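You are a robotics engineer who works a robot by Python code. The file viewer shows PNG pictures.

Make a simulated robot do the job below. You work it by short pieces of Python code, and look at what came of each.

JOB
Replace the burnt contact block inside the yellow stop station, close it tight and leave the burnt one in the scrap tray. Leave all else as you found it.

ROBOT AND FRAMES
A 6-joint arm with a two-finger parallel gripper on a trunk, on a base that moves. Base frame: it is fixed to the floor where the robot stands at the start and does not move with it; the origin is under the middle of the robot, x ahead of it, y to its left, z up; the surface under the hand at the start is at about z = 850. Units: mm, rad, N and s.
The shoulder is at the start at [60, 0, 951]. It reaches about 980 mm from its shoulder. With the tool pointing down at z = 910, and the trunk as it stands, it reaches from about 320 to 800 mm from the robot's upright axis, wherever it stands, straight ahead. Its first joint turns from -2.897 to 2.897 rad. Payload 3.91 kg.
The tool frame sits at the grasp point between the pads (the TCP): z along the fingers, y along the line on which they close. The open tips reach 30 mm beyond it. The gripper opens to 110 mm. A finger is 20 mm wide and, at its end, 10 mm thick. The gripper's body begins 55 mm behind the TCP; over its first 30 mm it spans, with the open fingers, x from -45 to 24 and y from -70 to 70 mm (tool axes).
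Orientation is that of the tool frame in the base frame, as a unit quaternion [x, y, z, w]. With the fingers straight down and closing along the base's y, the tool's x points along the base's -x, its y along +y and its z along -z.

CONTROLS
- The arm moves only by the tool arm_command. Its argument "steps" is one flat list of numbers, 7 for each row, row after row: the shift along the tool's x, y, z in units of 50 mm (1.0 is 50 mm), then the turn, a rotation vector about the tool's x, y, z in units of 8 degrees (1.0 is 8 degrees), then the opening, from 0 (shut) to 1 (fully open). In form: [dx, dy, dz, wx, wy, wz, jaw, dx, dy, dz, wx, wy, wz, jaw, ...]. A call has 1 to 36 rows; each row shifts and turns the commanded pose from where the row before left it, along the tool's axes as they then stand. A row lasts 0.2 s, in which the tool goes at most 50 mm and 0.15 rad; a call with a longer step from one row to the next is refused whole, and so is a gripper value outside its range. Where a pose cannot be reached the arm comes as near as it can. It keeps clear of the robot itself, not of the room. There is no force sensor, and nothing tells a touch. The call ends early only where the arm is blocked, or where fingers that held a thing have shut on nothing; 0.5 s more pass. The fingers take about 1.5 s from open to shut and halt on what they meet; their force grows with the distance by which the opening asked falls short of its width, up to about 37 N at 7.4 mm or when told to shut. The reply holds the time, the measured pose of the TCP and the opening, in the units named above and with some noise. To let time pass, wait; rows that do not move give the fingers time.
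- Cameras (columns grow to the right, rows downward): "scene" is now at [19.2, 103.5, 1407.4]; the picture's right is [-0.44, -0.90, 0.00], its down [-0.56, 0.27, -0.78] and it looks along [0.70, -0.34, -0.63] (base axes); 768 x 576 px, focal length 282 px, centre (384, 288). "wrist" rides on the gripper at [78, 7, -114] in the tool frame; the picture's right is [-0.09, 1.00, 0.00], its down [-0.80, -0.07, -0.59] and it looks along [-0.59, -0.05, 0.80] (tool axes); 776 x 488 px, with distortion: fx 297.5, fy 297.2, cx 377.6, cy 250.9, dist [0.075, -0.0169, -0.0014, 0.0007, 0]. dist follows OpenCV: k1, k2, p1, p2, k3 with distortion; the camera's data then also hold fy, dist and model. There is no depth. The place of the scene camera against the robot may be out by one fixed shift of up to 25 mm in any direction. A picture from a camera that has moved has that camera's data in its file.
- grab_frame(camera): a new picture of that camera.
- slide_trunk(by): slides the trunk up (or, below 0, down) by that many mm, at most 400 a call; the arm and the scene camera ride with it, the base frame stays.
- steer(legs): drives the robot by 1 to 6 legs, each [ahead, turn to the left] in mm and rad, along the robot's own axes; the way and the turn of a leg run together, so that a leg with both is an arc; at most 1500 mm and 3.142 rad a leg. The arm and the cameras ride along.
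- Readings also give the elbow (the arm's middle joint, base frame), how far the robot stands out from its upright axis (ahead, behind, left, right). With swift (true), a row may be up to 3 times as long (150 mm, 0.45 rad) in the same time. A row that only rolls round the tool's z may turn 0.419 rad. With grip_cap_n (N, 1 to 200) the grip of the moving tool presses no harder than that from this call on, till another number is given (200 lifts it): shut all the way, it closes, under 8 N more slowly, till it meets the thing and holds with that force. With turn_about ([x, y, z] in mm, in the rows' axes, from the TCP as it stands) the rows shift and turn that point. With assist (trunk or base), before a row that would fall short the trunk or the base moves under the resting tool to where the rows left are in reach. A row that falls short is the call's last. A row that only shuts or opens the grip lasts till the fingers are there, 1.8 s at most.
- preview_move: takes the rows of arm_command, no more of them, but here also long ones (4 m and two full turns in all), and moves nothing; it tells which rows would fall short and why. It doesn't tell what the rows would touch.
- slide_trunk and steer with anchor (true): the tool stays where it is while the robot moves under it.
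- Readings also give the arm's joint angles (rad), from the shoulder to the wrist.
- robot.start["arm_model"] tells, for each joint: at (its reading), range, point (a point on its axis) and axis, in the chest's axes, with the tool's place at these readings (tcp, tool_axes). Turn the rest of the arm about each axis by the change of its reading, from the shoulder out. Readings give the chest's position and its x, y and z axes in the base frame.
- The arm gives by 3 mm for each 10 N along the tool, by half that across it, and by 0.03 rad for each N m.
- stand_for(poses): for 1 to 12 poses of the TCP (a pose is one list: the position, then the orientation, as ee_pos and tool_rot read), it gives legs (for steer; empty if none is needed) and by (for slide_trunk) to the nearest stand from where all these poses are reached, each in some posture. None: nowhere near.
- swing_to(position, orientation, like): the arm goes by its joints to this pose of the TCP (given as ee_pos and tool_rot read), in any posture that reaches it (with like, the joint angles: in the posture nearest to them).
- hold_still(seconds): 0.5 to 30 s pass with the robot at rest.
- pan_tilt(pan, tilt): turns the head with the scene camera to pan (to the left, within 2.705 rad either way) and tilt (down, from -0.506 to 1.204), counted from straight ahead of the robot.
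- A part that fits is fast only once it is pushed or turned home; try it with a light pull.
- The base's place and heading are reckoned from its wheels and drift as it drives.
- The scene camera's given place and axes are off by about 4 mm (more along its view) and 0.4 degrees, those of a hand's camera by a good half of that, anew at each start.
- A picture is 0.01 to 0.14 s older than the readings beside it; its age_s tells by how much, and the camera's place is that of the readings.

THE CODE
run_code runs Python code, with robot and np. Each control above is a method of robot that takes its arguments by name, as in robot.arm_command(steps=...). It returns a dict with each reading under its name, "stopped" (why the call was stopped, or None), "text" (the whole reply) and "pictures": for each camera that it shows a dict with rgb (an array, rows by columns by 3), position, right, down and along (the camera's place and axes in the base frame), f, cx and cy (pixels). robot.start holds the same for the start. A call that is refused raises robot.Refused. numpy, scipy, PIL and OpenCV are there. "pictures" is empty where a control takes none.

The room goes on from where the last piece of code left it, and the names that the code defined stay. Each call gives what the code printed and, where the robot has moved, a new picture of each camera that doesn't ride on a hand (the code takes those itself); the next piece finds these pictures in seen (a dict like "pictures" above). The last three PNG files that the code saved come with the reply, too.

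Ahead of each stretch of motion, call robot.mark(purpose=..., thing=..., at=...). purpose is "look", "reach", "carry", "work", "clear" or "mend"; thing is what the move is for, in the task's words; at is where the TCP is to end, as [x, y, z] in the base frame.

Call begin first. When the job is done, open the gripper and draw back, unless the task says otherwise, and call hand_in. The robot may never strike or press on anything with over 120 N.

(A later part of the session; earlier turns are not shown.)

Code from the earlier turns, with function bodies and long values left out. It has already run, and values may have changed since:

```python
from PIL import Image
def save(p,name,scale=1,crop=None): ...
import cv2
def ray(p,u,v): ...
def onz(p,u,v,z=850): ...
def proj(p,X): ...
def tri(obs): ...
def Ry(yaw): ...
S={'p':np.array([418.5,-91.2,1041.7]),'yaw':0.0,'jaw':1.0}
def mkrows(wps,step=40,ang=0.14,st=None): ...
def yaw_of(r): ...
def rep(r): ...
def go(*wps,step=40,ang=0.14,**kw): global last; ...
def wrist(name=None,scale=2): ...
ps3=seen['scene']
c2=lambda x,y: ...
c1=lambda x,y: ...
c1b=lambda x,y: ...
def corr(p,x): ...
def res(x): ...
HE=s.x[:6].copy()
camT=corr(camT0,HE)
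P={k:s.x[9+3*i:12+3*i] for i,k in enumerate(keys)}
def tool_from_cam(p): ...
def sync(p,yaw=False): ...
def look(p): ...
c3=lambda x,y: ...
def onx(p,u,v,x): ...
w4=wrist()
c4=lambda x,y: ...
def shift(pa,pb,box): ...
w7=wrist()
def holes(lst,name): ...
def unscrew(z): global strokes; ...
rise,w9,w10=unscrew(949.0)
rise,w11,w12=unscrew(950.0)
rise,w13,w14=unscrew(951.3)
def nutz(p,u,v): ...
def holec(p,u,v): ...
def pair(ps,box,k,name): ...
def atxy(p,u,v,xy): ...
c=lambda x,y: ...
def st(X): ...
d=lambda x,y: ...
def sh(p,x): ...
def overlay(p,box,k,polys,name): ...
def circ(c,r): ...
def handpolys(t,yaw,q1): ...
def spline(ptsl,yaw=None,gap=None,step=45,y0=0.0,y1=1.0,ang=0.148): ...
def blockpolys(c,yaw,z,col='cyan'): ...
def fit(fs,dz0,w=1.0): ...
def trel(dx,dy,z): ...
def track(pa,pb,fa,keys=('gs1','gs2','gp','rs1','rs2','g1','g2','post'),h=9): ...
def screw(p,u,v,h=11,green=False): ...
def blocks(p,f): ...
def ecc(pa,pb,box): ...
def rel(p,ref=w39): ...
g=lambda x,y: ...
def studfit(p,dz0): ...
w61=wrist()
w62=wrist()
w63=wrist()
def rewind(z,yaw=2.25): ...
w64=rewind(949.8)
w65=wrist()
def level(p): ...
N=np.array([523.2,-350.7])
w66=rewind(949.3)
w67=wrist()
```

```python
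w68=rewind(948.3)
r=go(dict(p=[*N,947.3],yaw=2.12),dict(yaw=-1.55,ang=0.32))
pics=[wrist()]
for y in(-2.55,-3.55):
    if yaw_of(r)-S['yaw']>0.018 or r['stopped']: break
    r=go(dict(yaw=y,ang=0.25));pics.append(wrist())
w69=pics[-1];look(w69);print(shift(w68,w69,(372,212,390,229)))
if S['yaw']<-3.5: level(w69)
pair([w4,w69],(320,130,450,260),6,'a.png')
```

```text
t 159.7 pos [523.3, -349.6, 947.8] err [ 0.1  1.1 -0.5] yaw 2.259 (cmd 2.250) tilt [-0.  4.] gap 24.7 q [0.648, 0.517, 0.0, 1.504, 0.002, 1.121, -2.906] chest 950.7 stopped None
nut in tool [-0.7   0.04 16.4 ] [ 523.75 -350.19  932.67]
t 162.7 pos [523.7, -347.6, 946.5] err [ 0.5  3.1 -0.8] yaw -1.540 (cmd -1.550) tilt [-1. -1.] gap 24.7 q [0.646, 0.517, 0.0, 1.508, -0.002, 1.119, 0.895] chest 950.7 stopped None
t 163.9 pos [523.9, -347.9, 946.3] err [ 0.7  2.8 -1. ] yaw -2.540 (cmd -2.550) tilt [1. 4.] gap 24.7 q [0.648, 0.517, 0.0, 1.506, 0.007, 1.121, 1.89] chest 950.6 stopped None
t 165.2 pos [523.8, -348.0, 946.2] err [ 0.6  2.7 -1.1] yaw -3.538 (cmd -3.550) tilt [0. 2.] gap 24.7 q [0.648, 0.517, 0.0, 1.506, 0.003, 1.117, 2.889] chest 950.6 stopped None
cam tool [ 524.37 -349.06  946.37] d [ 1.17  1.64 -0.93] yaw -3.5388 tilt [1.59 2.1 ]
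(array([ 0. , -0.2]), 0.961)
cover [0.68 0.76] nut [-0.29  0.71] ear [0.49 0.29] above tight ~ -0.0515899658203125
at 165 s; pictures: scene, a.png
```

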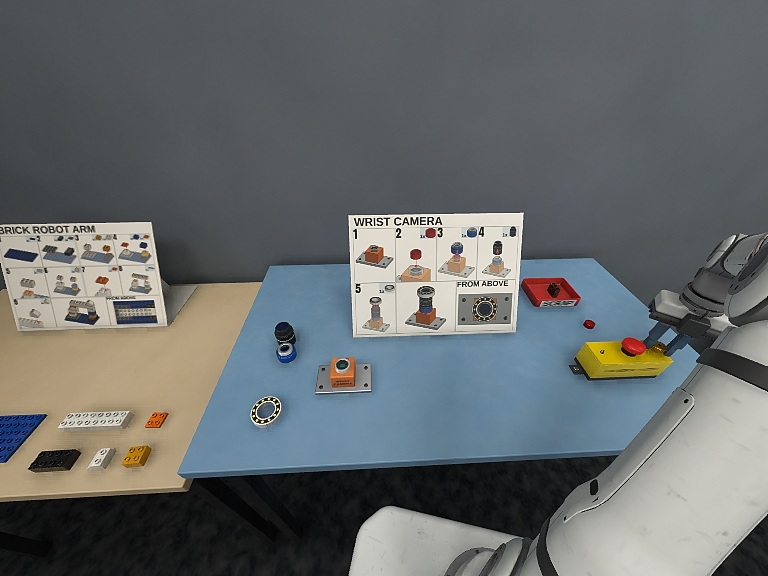

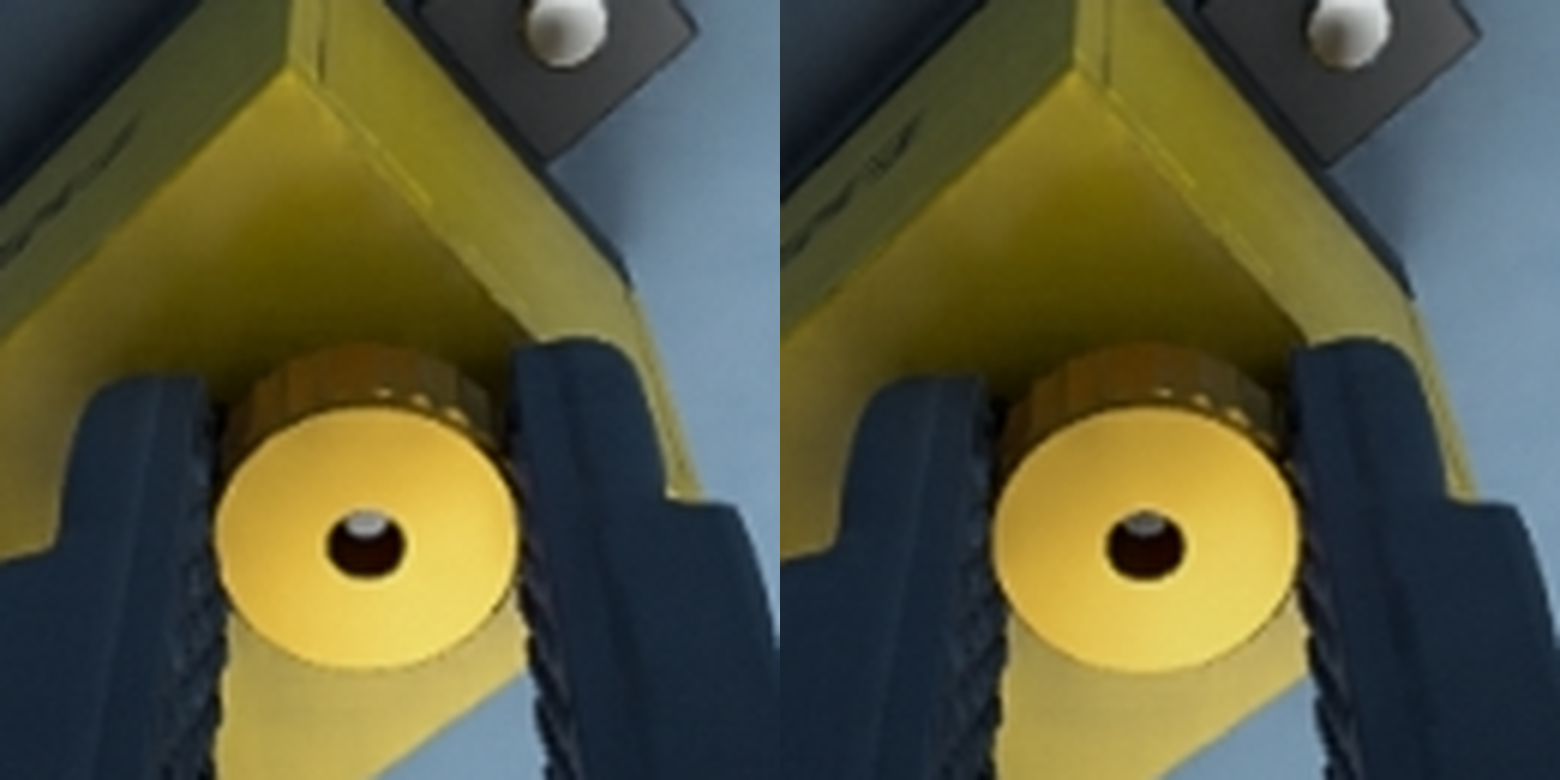

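```python
r=go(dict(gap=37,now=True),dict(yaw=0.35,ang=0.415),dict(gap=0,now=True))
pics=[wrist()]
for y in(-0.95,-1.6,-2.25,-2.9,-3.55):
    r=go(dict(yaw=y,ang=0.22));pics.append(wrist())
    if yaw_of(r)-S['yaw']>0.017 or r['stopped']: break
pair(pics,(350,180,412,245),4,'a.png')
```

```text
t 168.7 pos [522.3, -349.0, 946.9] err [-0.9  1.7 -0.4] yaw 0.360 (cmd 0.350) tilt [-1.  4.] gap 24.7 q [0.649, 0.517, 0.0, 1.506, 0.003, 1.122, -1.009] chest 951.5 stopped None
t 170.3 pos [522.5, -347.1, 945.8] err [-0.7  3.6 -1.5] yaw -0.940 (cmd -0.950) tilt [-2.  5.] gap 24.7 q [0.646, 0.517, 0.0, 1.506, 0.003, 1.122, 0.291] chest 951.5 stopped None
t 171.4 pos [521.8, -350.0, 947.6] err [-1.4  0.7  0.3] yaw -1.588 (cmd -1.600) tilt [3. 6.] gap 23.3 q [0.649, 0.518, 0.0, 1.503, 0.005, 1.122, 0.935] chest 951.6 stopped None
t 172.4 pos [522.0, -348.8, 947.8] err [-1.2  1.9  0.5] yaw -2.230 (cmd -2.250) tilt [ 2. -4.] gap 23.3 q [0.648, 0.515, 0.0, 1.51, 0.0, 1.114, 1.58] chest 951.5 stopped None
at 172 s; pictures: scene, a.png
```

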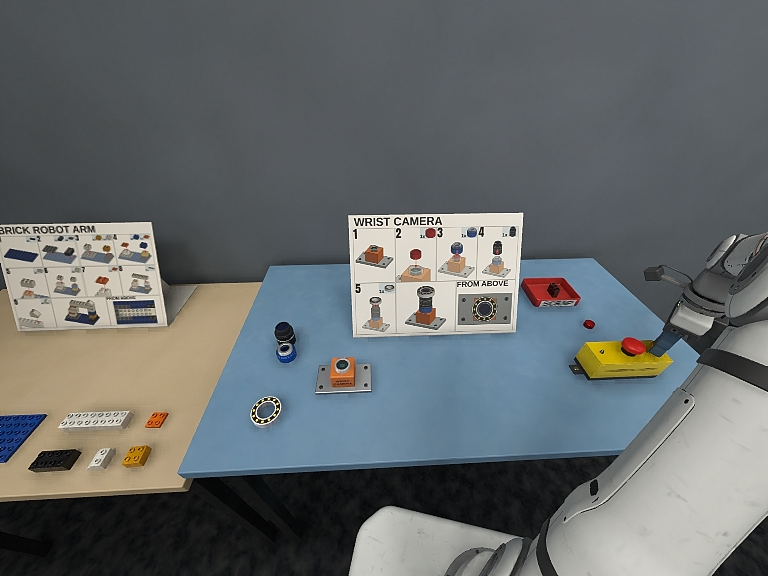

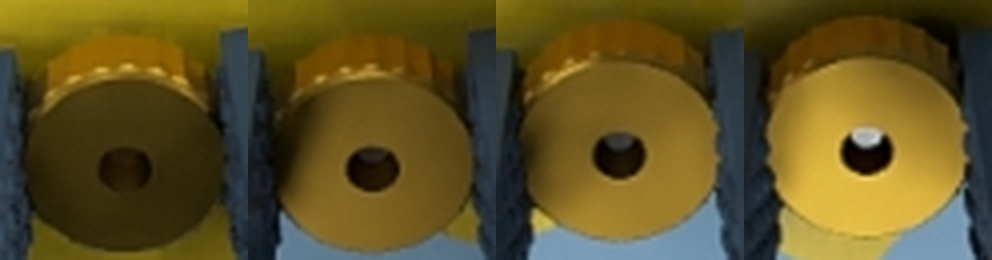

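```python
w70=pics[-1]
r=go(dict(yaw=-2.62,ang=0.13))
w71=wrist();look(w71)
def unwrap(p):
    uv=holec(p,381,219);cz=onz(camT,*uv,17);_,R=tool_from_cam(p);x=-R.apply([1,0,0]);yaw=np.arctan2(x[1],x[0])
    wa=np.linspace(-3.8,0.2,1500)   # world angle (as the yaw that would face it)
    th=-(wa-yaw);th=(th+np.pi)%(2*np.pi)-np.pi
    zz=np.linspace(16,28,90);T_,Z_=np.meshgrid(th,zz)
    X=np.stack([cz[0]+13.1*np.cos(T_),cz[1]+13.1*np.sin(T_),Z_],-1).reshape(-1,3)
    q=proj(camT,X).reshape(90,1500,2).astype(np.float32)-0.5
    im=cv2.remap(np.asarray(p['rgb']).astype(np.uint8),q[...,0],q[...,1],cv2.INTER_CUBIC)
    im[:,abs(th)>1.1]=0
    return np.clip(im*1.7,0,255).astype(np.uint8)
Image.fromarray(np.vstack([unwrap(p) for p in pics[1:]+[w71]])).save('a.png')
pair([w4,w70,w71],(345,175,417,250),7,'b.png')
```

```text
t 173.5 pos [521.8, -348.5, 947.7] err [-1.4  2.2  0.4] yaw -2.603 (cmd -2.620) tilt [-1. -2.] gap 24.3 q [0.648, 0.517, 0.0, 1.508, -0.002, 1.117, 1.958] chest 951.5 stopped None
cam tool [ 521.95 -349.89  946.47] d [-1.25  0.81 -0.83] yaw -2.6048 tilt [-0.74 -0.67]
at 173 s; pictures: scene, a.png, b.png
```

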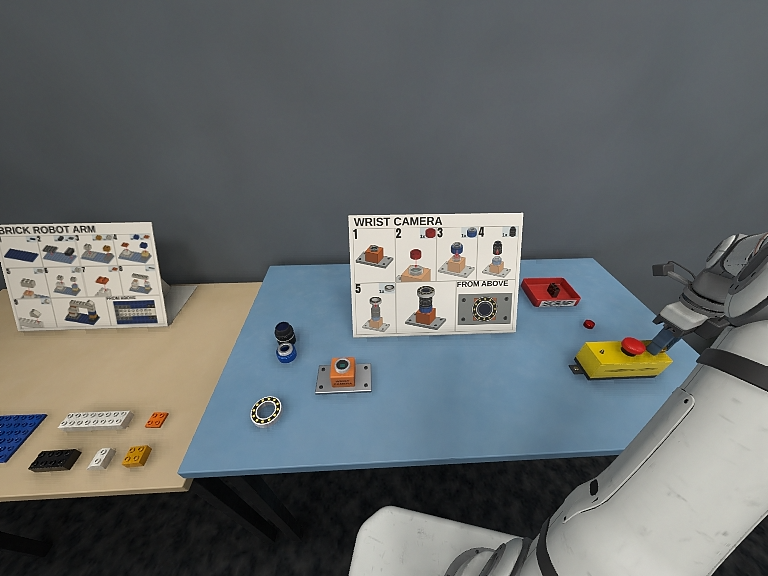

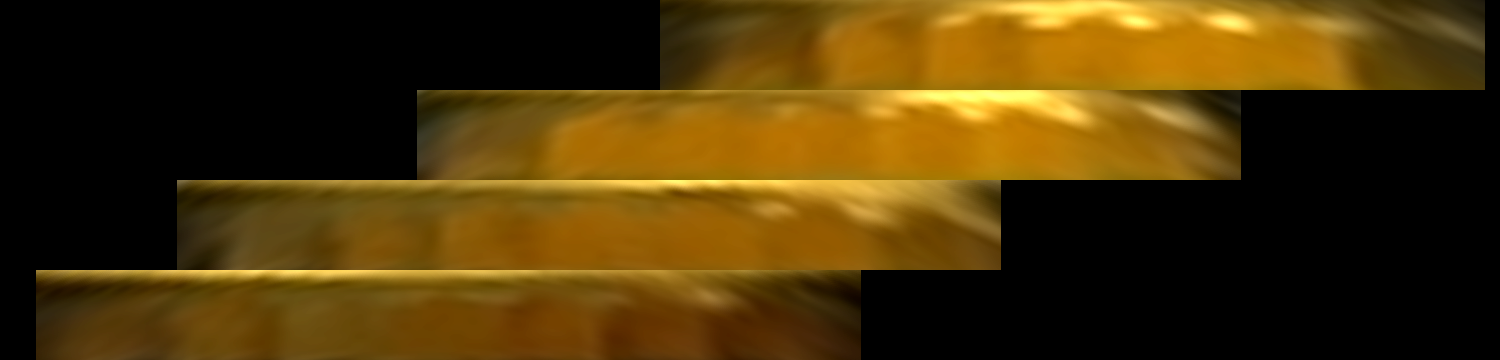

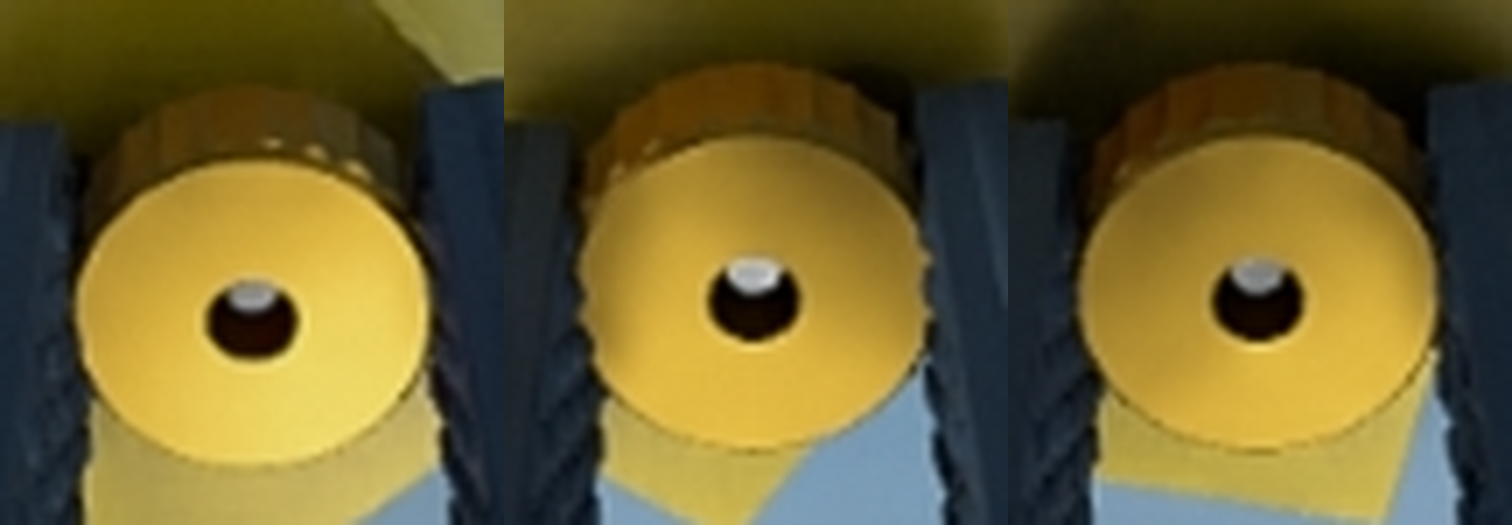

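```python
r=go(dict(yaw=-3.28,ang=0.17))
w72=wrist()
r=go(dict(yaw=-3.41,ang=0.14))
w73=wrist()
def unwrap(p,lo=-4.5,hi=-1.2):
    uv=holec(p,381,219);cz=onz(camT,*uv,17);_,R=tool_from_cam(p);x=-R.apply([1,0,0]);yaw=np.arctan2(x[1],x[0])
    wa=np.linspace(lo,hi,1500)
    th=-(wa-yaw);th=(th+np.pi)%(2*np.pi)-np.pi
    zz=np.linspace(16,28,110);T_,Z_=np.meshgrid(th,zz)
    X=np.stack([cz[0]+13.5*np.cos(T_),cz[1]+13.5*np.sin(T_),Z_],-1).reshape(-1,3)
    q=proj(camT,X).reshape(110,1500,2).astype(np.float32)-0.5
    im=cv2.remap(np.asarray(p['rgb']).astype(np.uint8),q[...,0],q[...,1],cv2.INTER_CUBIC)
    im[:,abs(th)>1.1]=0
    return np.clip(im*2.2,0,255).astype(np.uint8)
Image.fromarray(np.vstack([unwrap(p) for p in (w70,w71,w72,w73)])).save('a.png')
pair([w71,w72,w73],(345,175,417,250),7,'b.png')
```

```text
t 174.6 pos [522.3, -348.1, 947.6] err [-0.9  2.6  0.3] yaw -3.262 (cmd -3.280) tilt [-0. -2.] gap 24.0 q [0.646, 0.517, 0.0, 1.51, -0.002, 1.117, 2.616] chest 951.5 stopped None
t 175.2 pos [522.8, -348.2, 947.6] err [-0.4  2.5  0.3] yaw -3.388 (cmd -3.410) tilt [-4.  2.] gap 24.8 q [0.646, 0.518, 0.0, 1.506, 0.0, 1.121, 2.744] chest 951.5 stopped None
at 175 s; pictures: scene, a.png, b.png
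```

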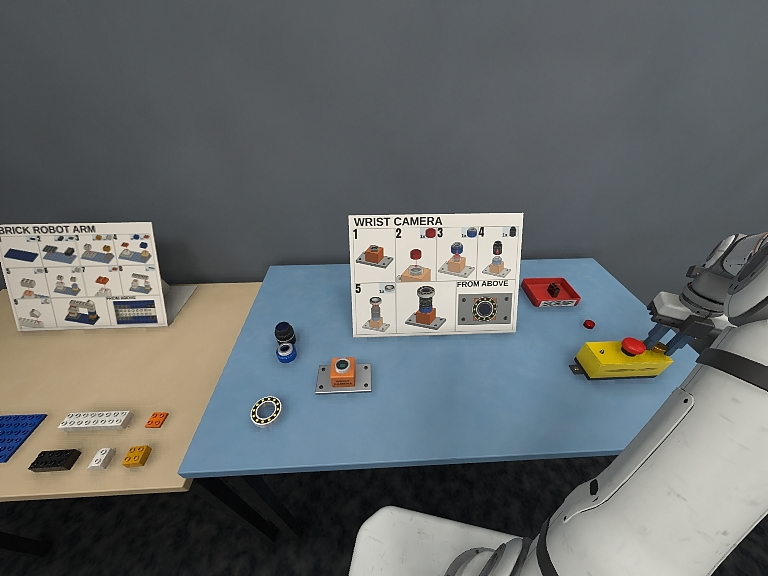

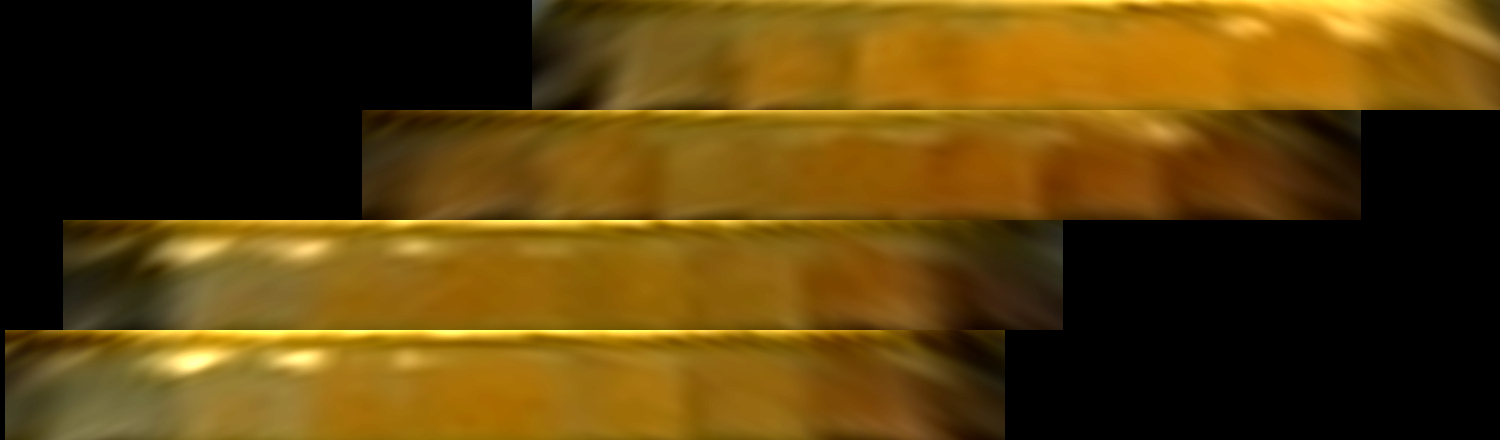

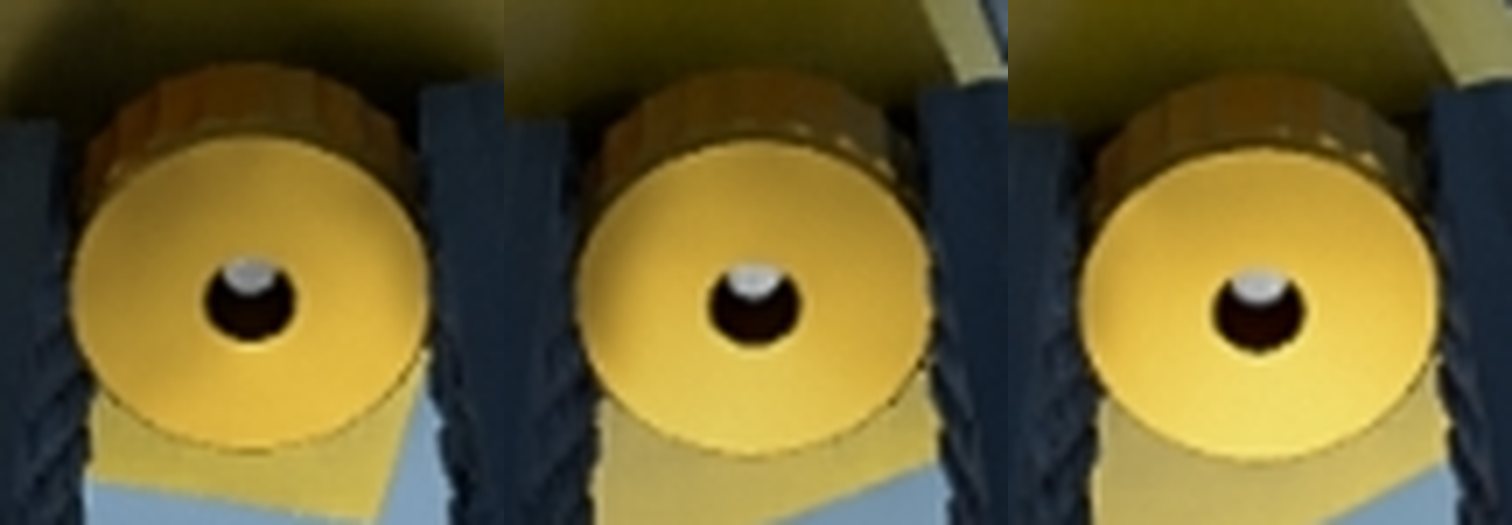

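```python
robot.mark(purpose='clear',thing='thumb nut of the stop station',at=[490,-320,1050])
r=go(dict(gap=39,now=True),dict(p=[*N,985],step=20),dict(p=[515,-343,1020],gap=75,yaw=-3.27),dict(p=[490,-320,1050],gap=110,yaw=-2.89))
w74=wrist('a.png');look(w74)
W=corr(w74,HE)
top=np.array([P[k] for k in('LF','LN','RN','RF','LF')])
overlay(W,(200,40,500,200),5,[(top,'cyan')],'b.png')
pf=robot.grab_frame(camera='scene')['pictures']['scene']
im=Image.new('RGB',(1500,1440))
for i,p in enumerate((ps3,pf)): im.paste(Image.fromarray(np.asarray(p['rgb']).astype(np.uint8)).crop((220,200,720,440)).resize((1500,720),Image.LANCZOS),(0,720*i))
im.save('c.png')
```

```text
t 177.3 pos [488.8, -318.5, 1049.6] err [-1.2  1.5 -0.4] yaw -2.883 (cmd -2.890) tilt [ 3. -6.] gap 109.8 q [0.639, 0.332, 0.0, 1.508, -0.002, 1.297, 2.243] chest 951.5 stopped None
cam tool [ 489.08 -319.39 1049.35] d [-0.92  0.61 -0.65] yaw -2.8826 tilt [ 4.28 -5.25]
at 177 s; pictures: scene, a.png, b.png, c.png
```

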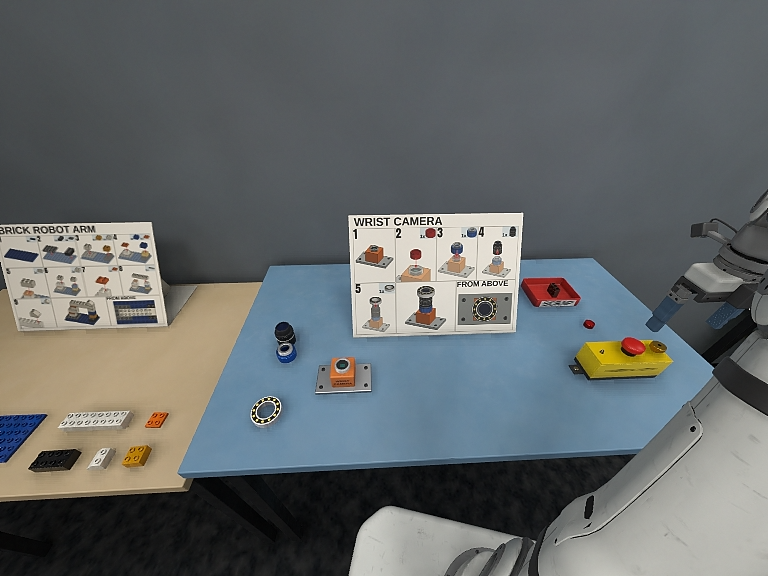

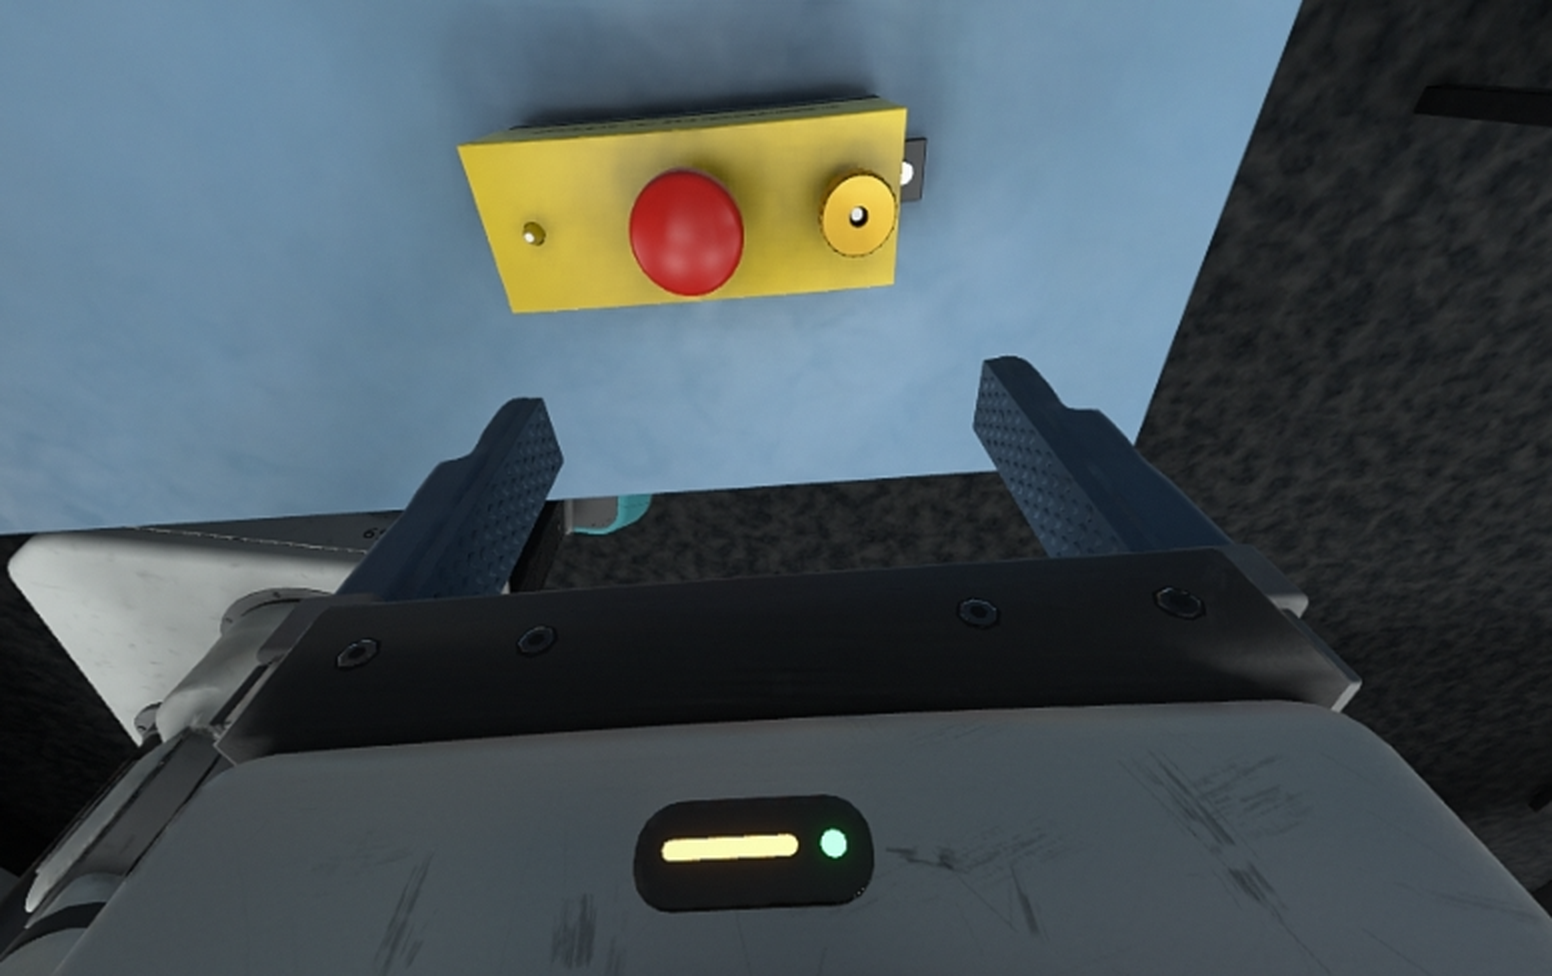

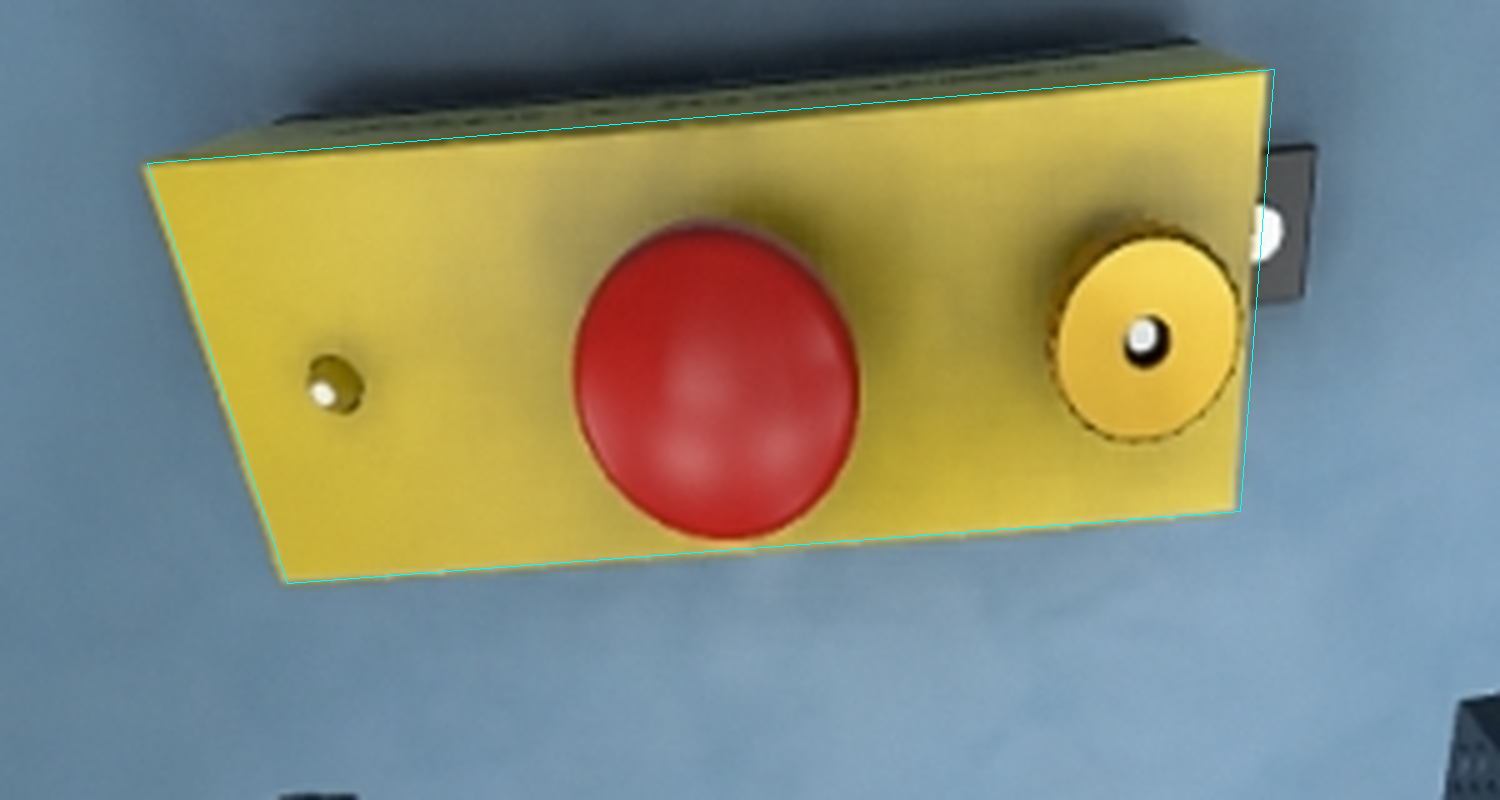

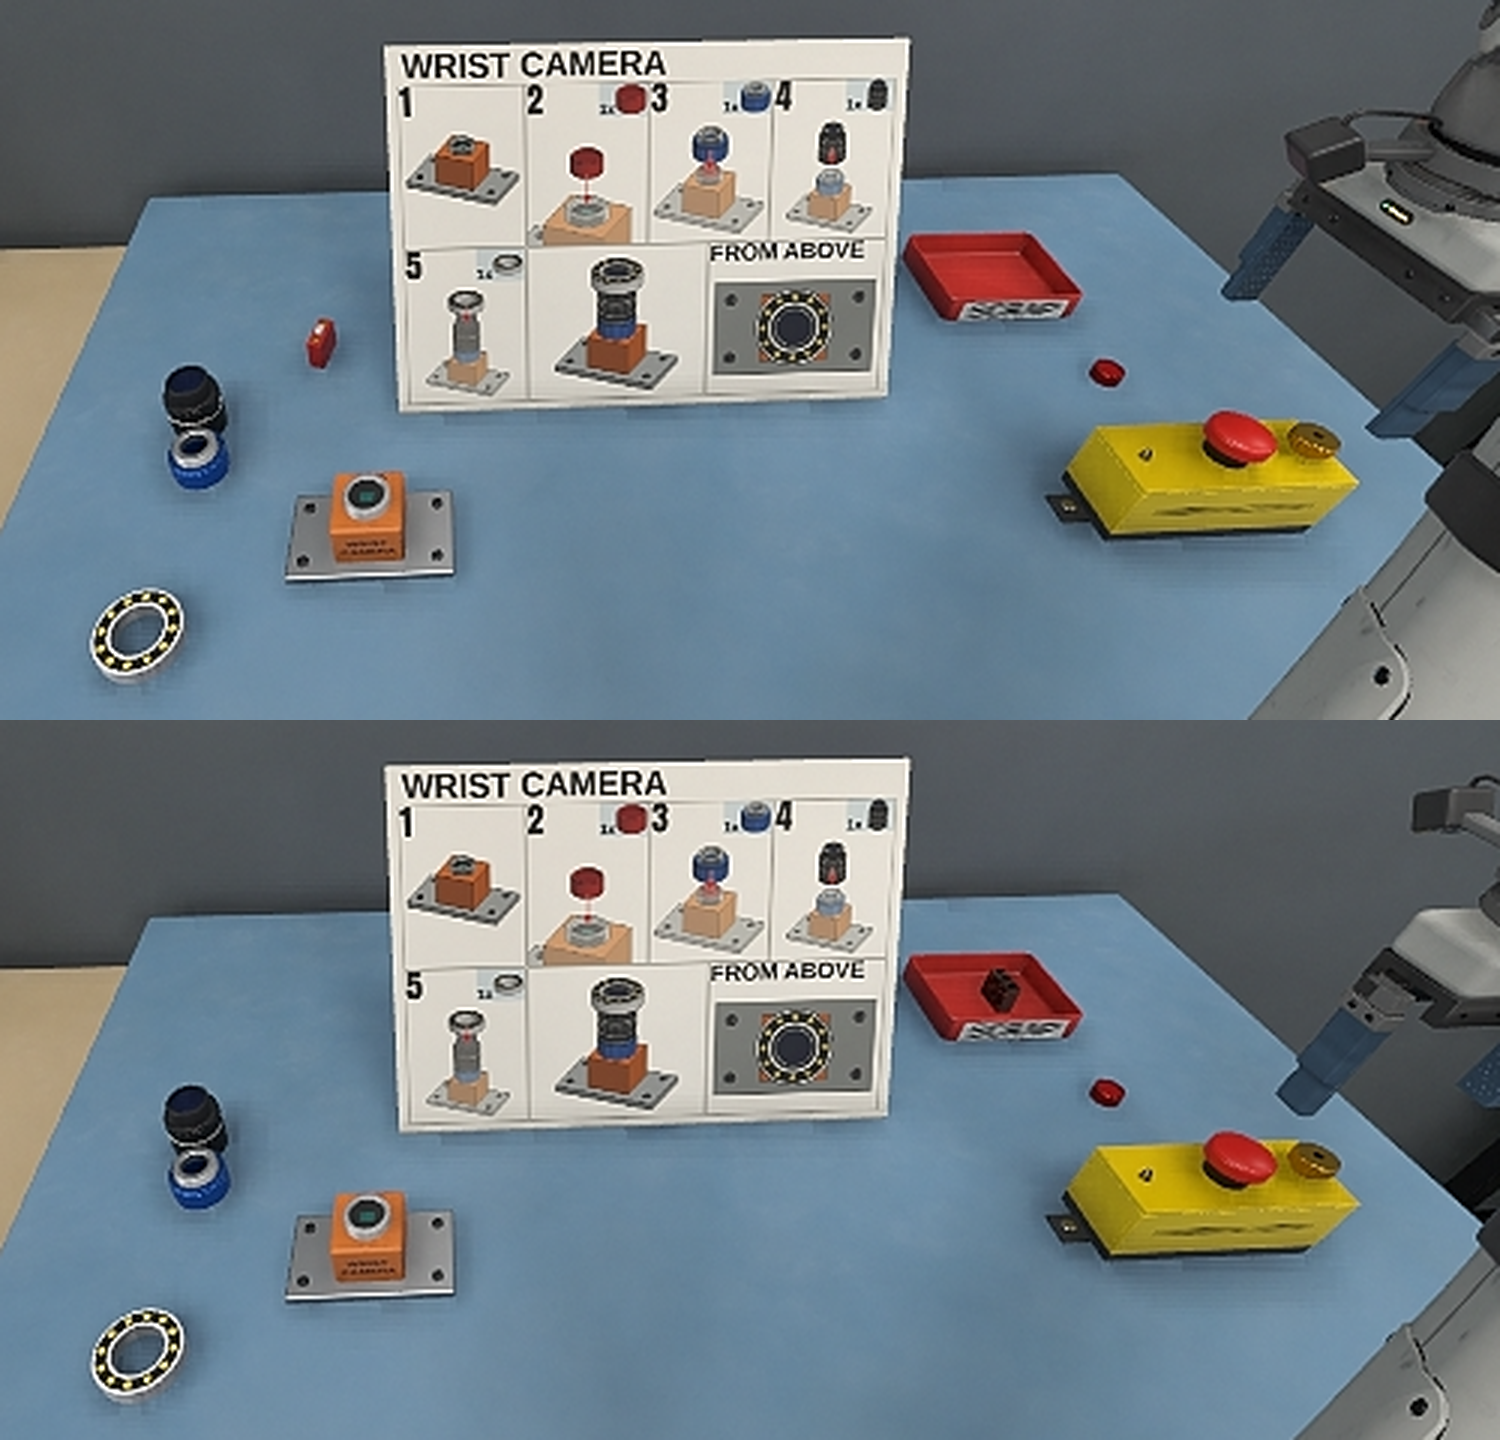

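Request:
hand_in()

```text
Handed in.
```

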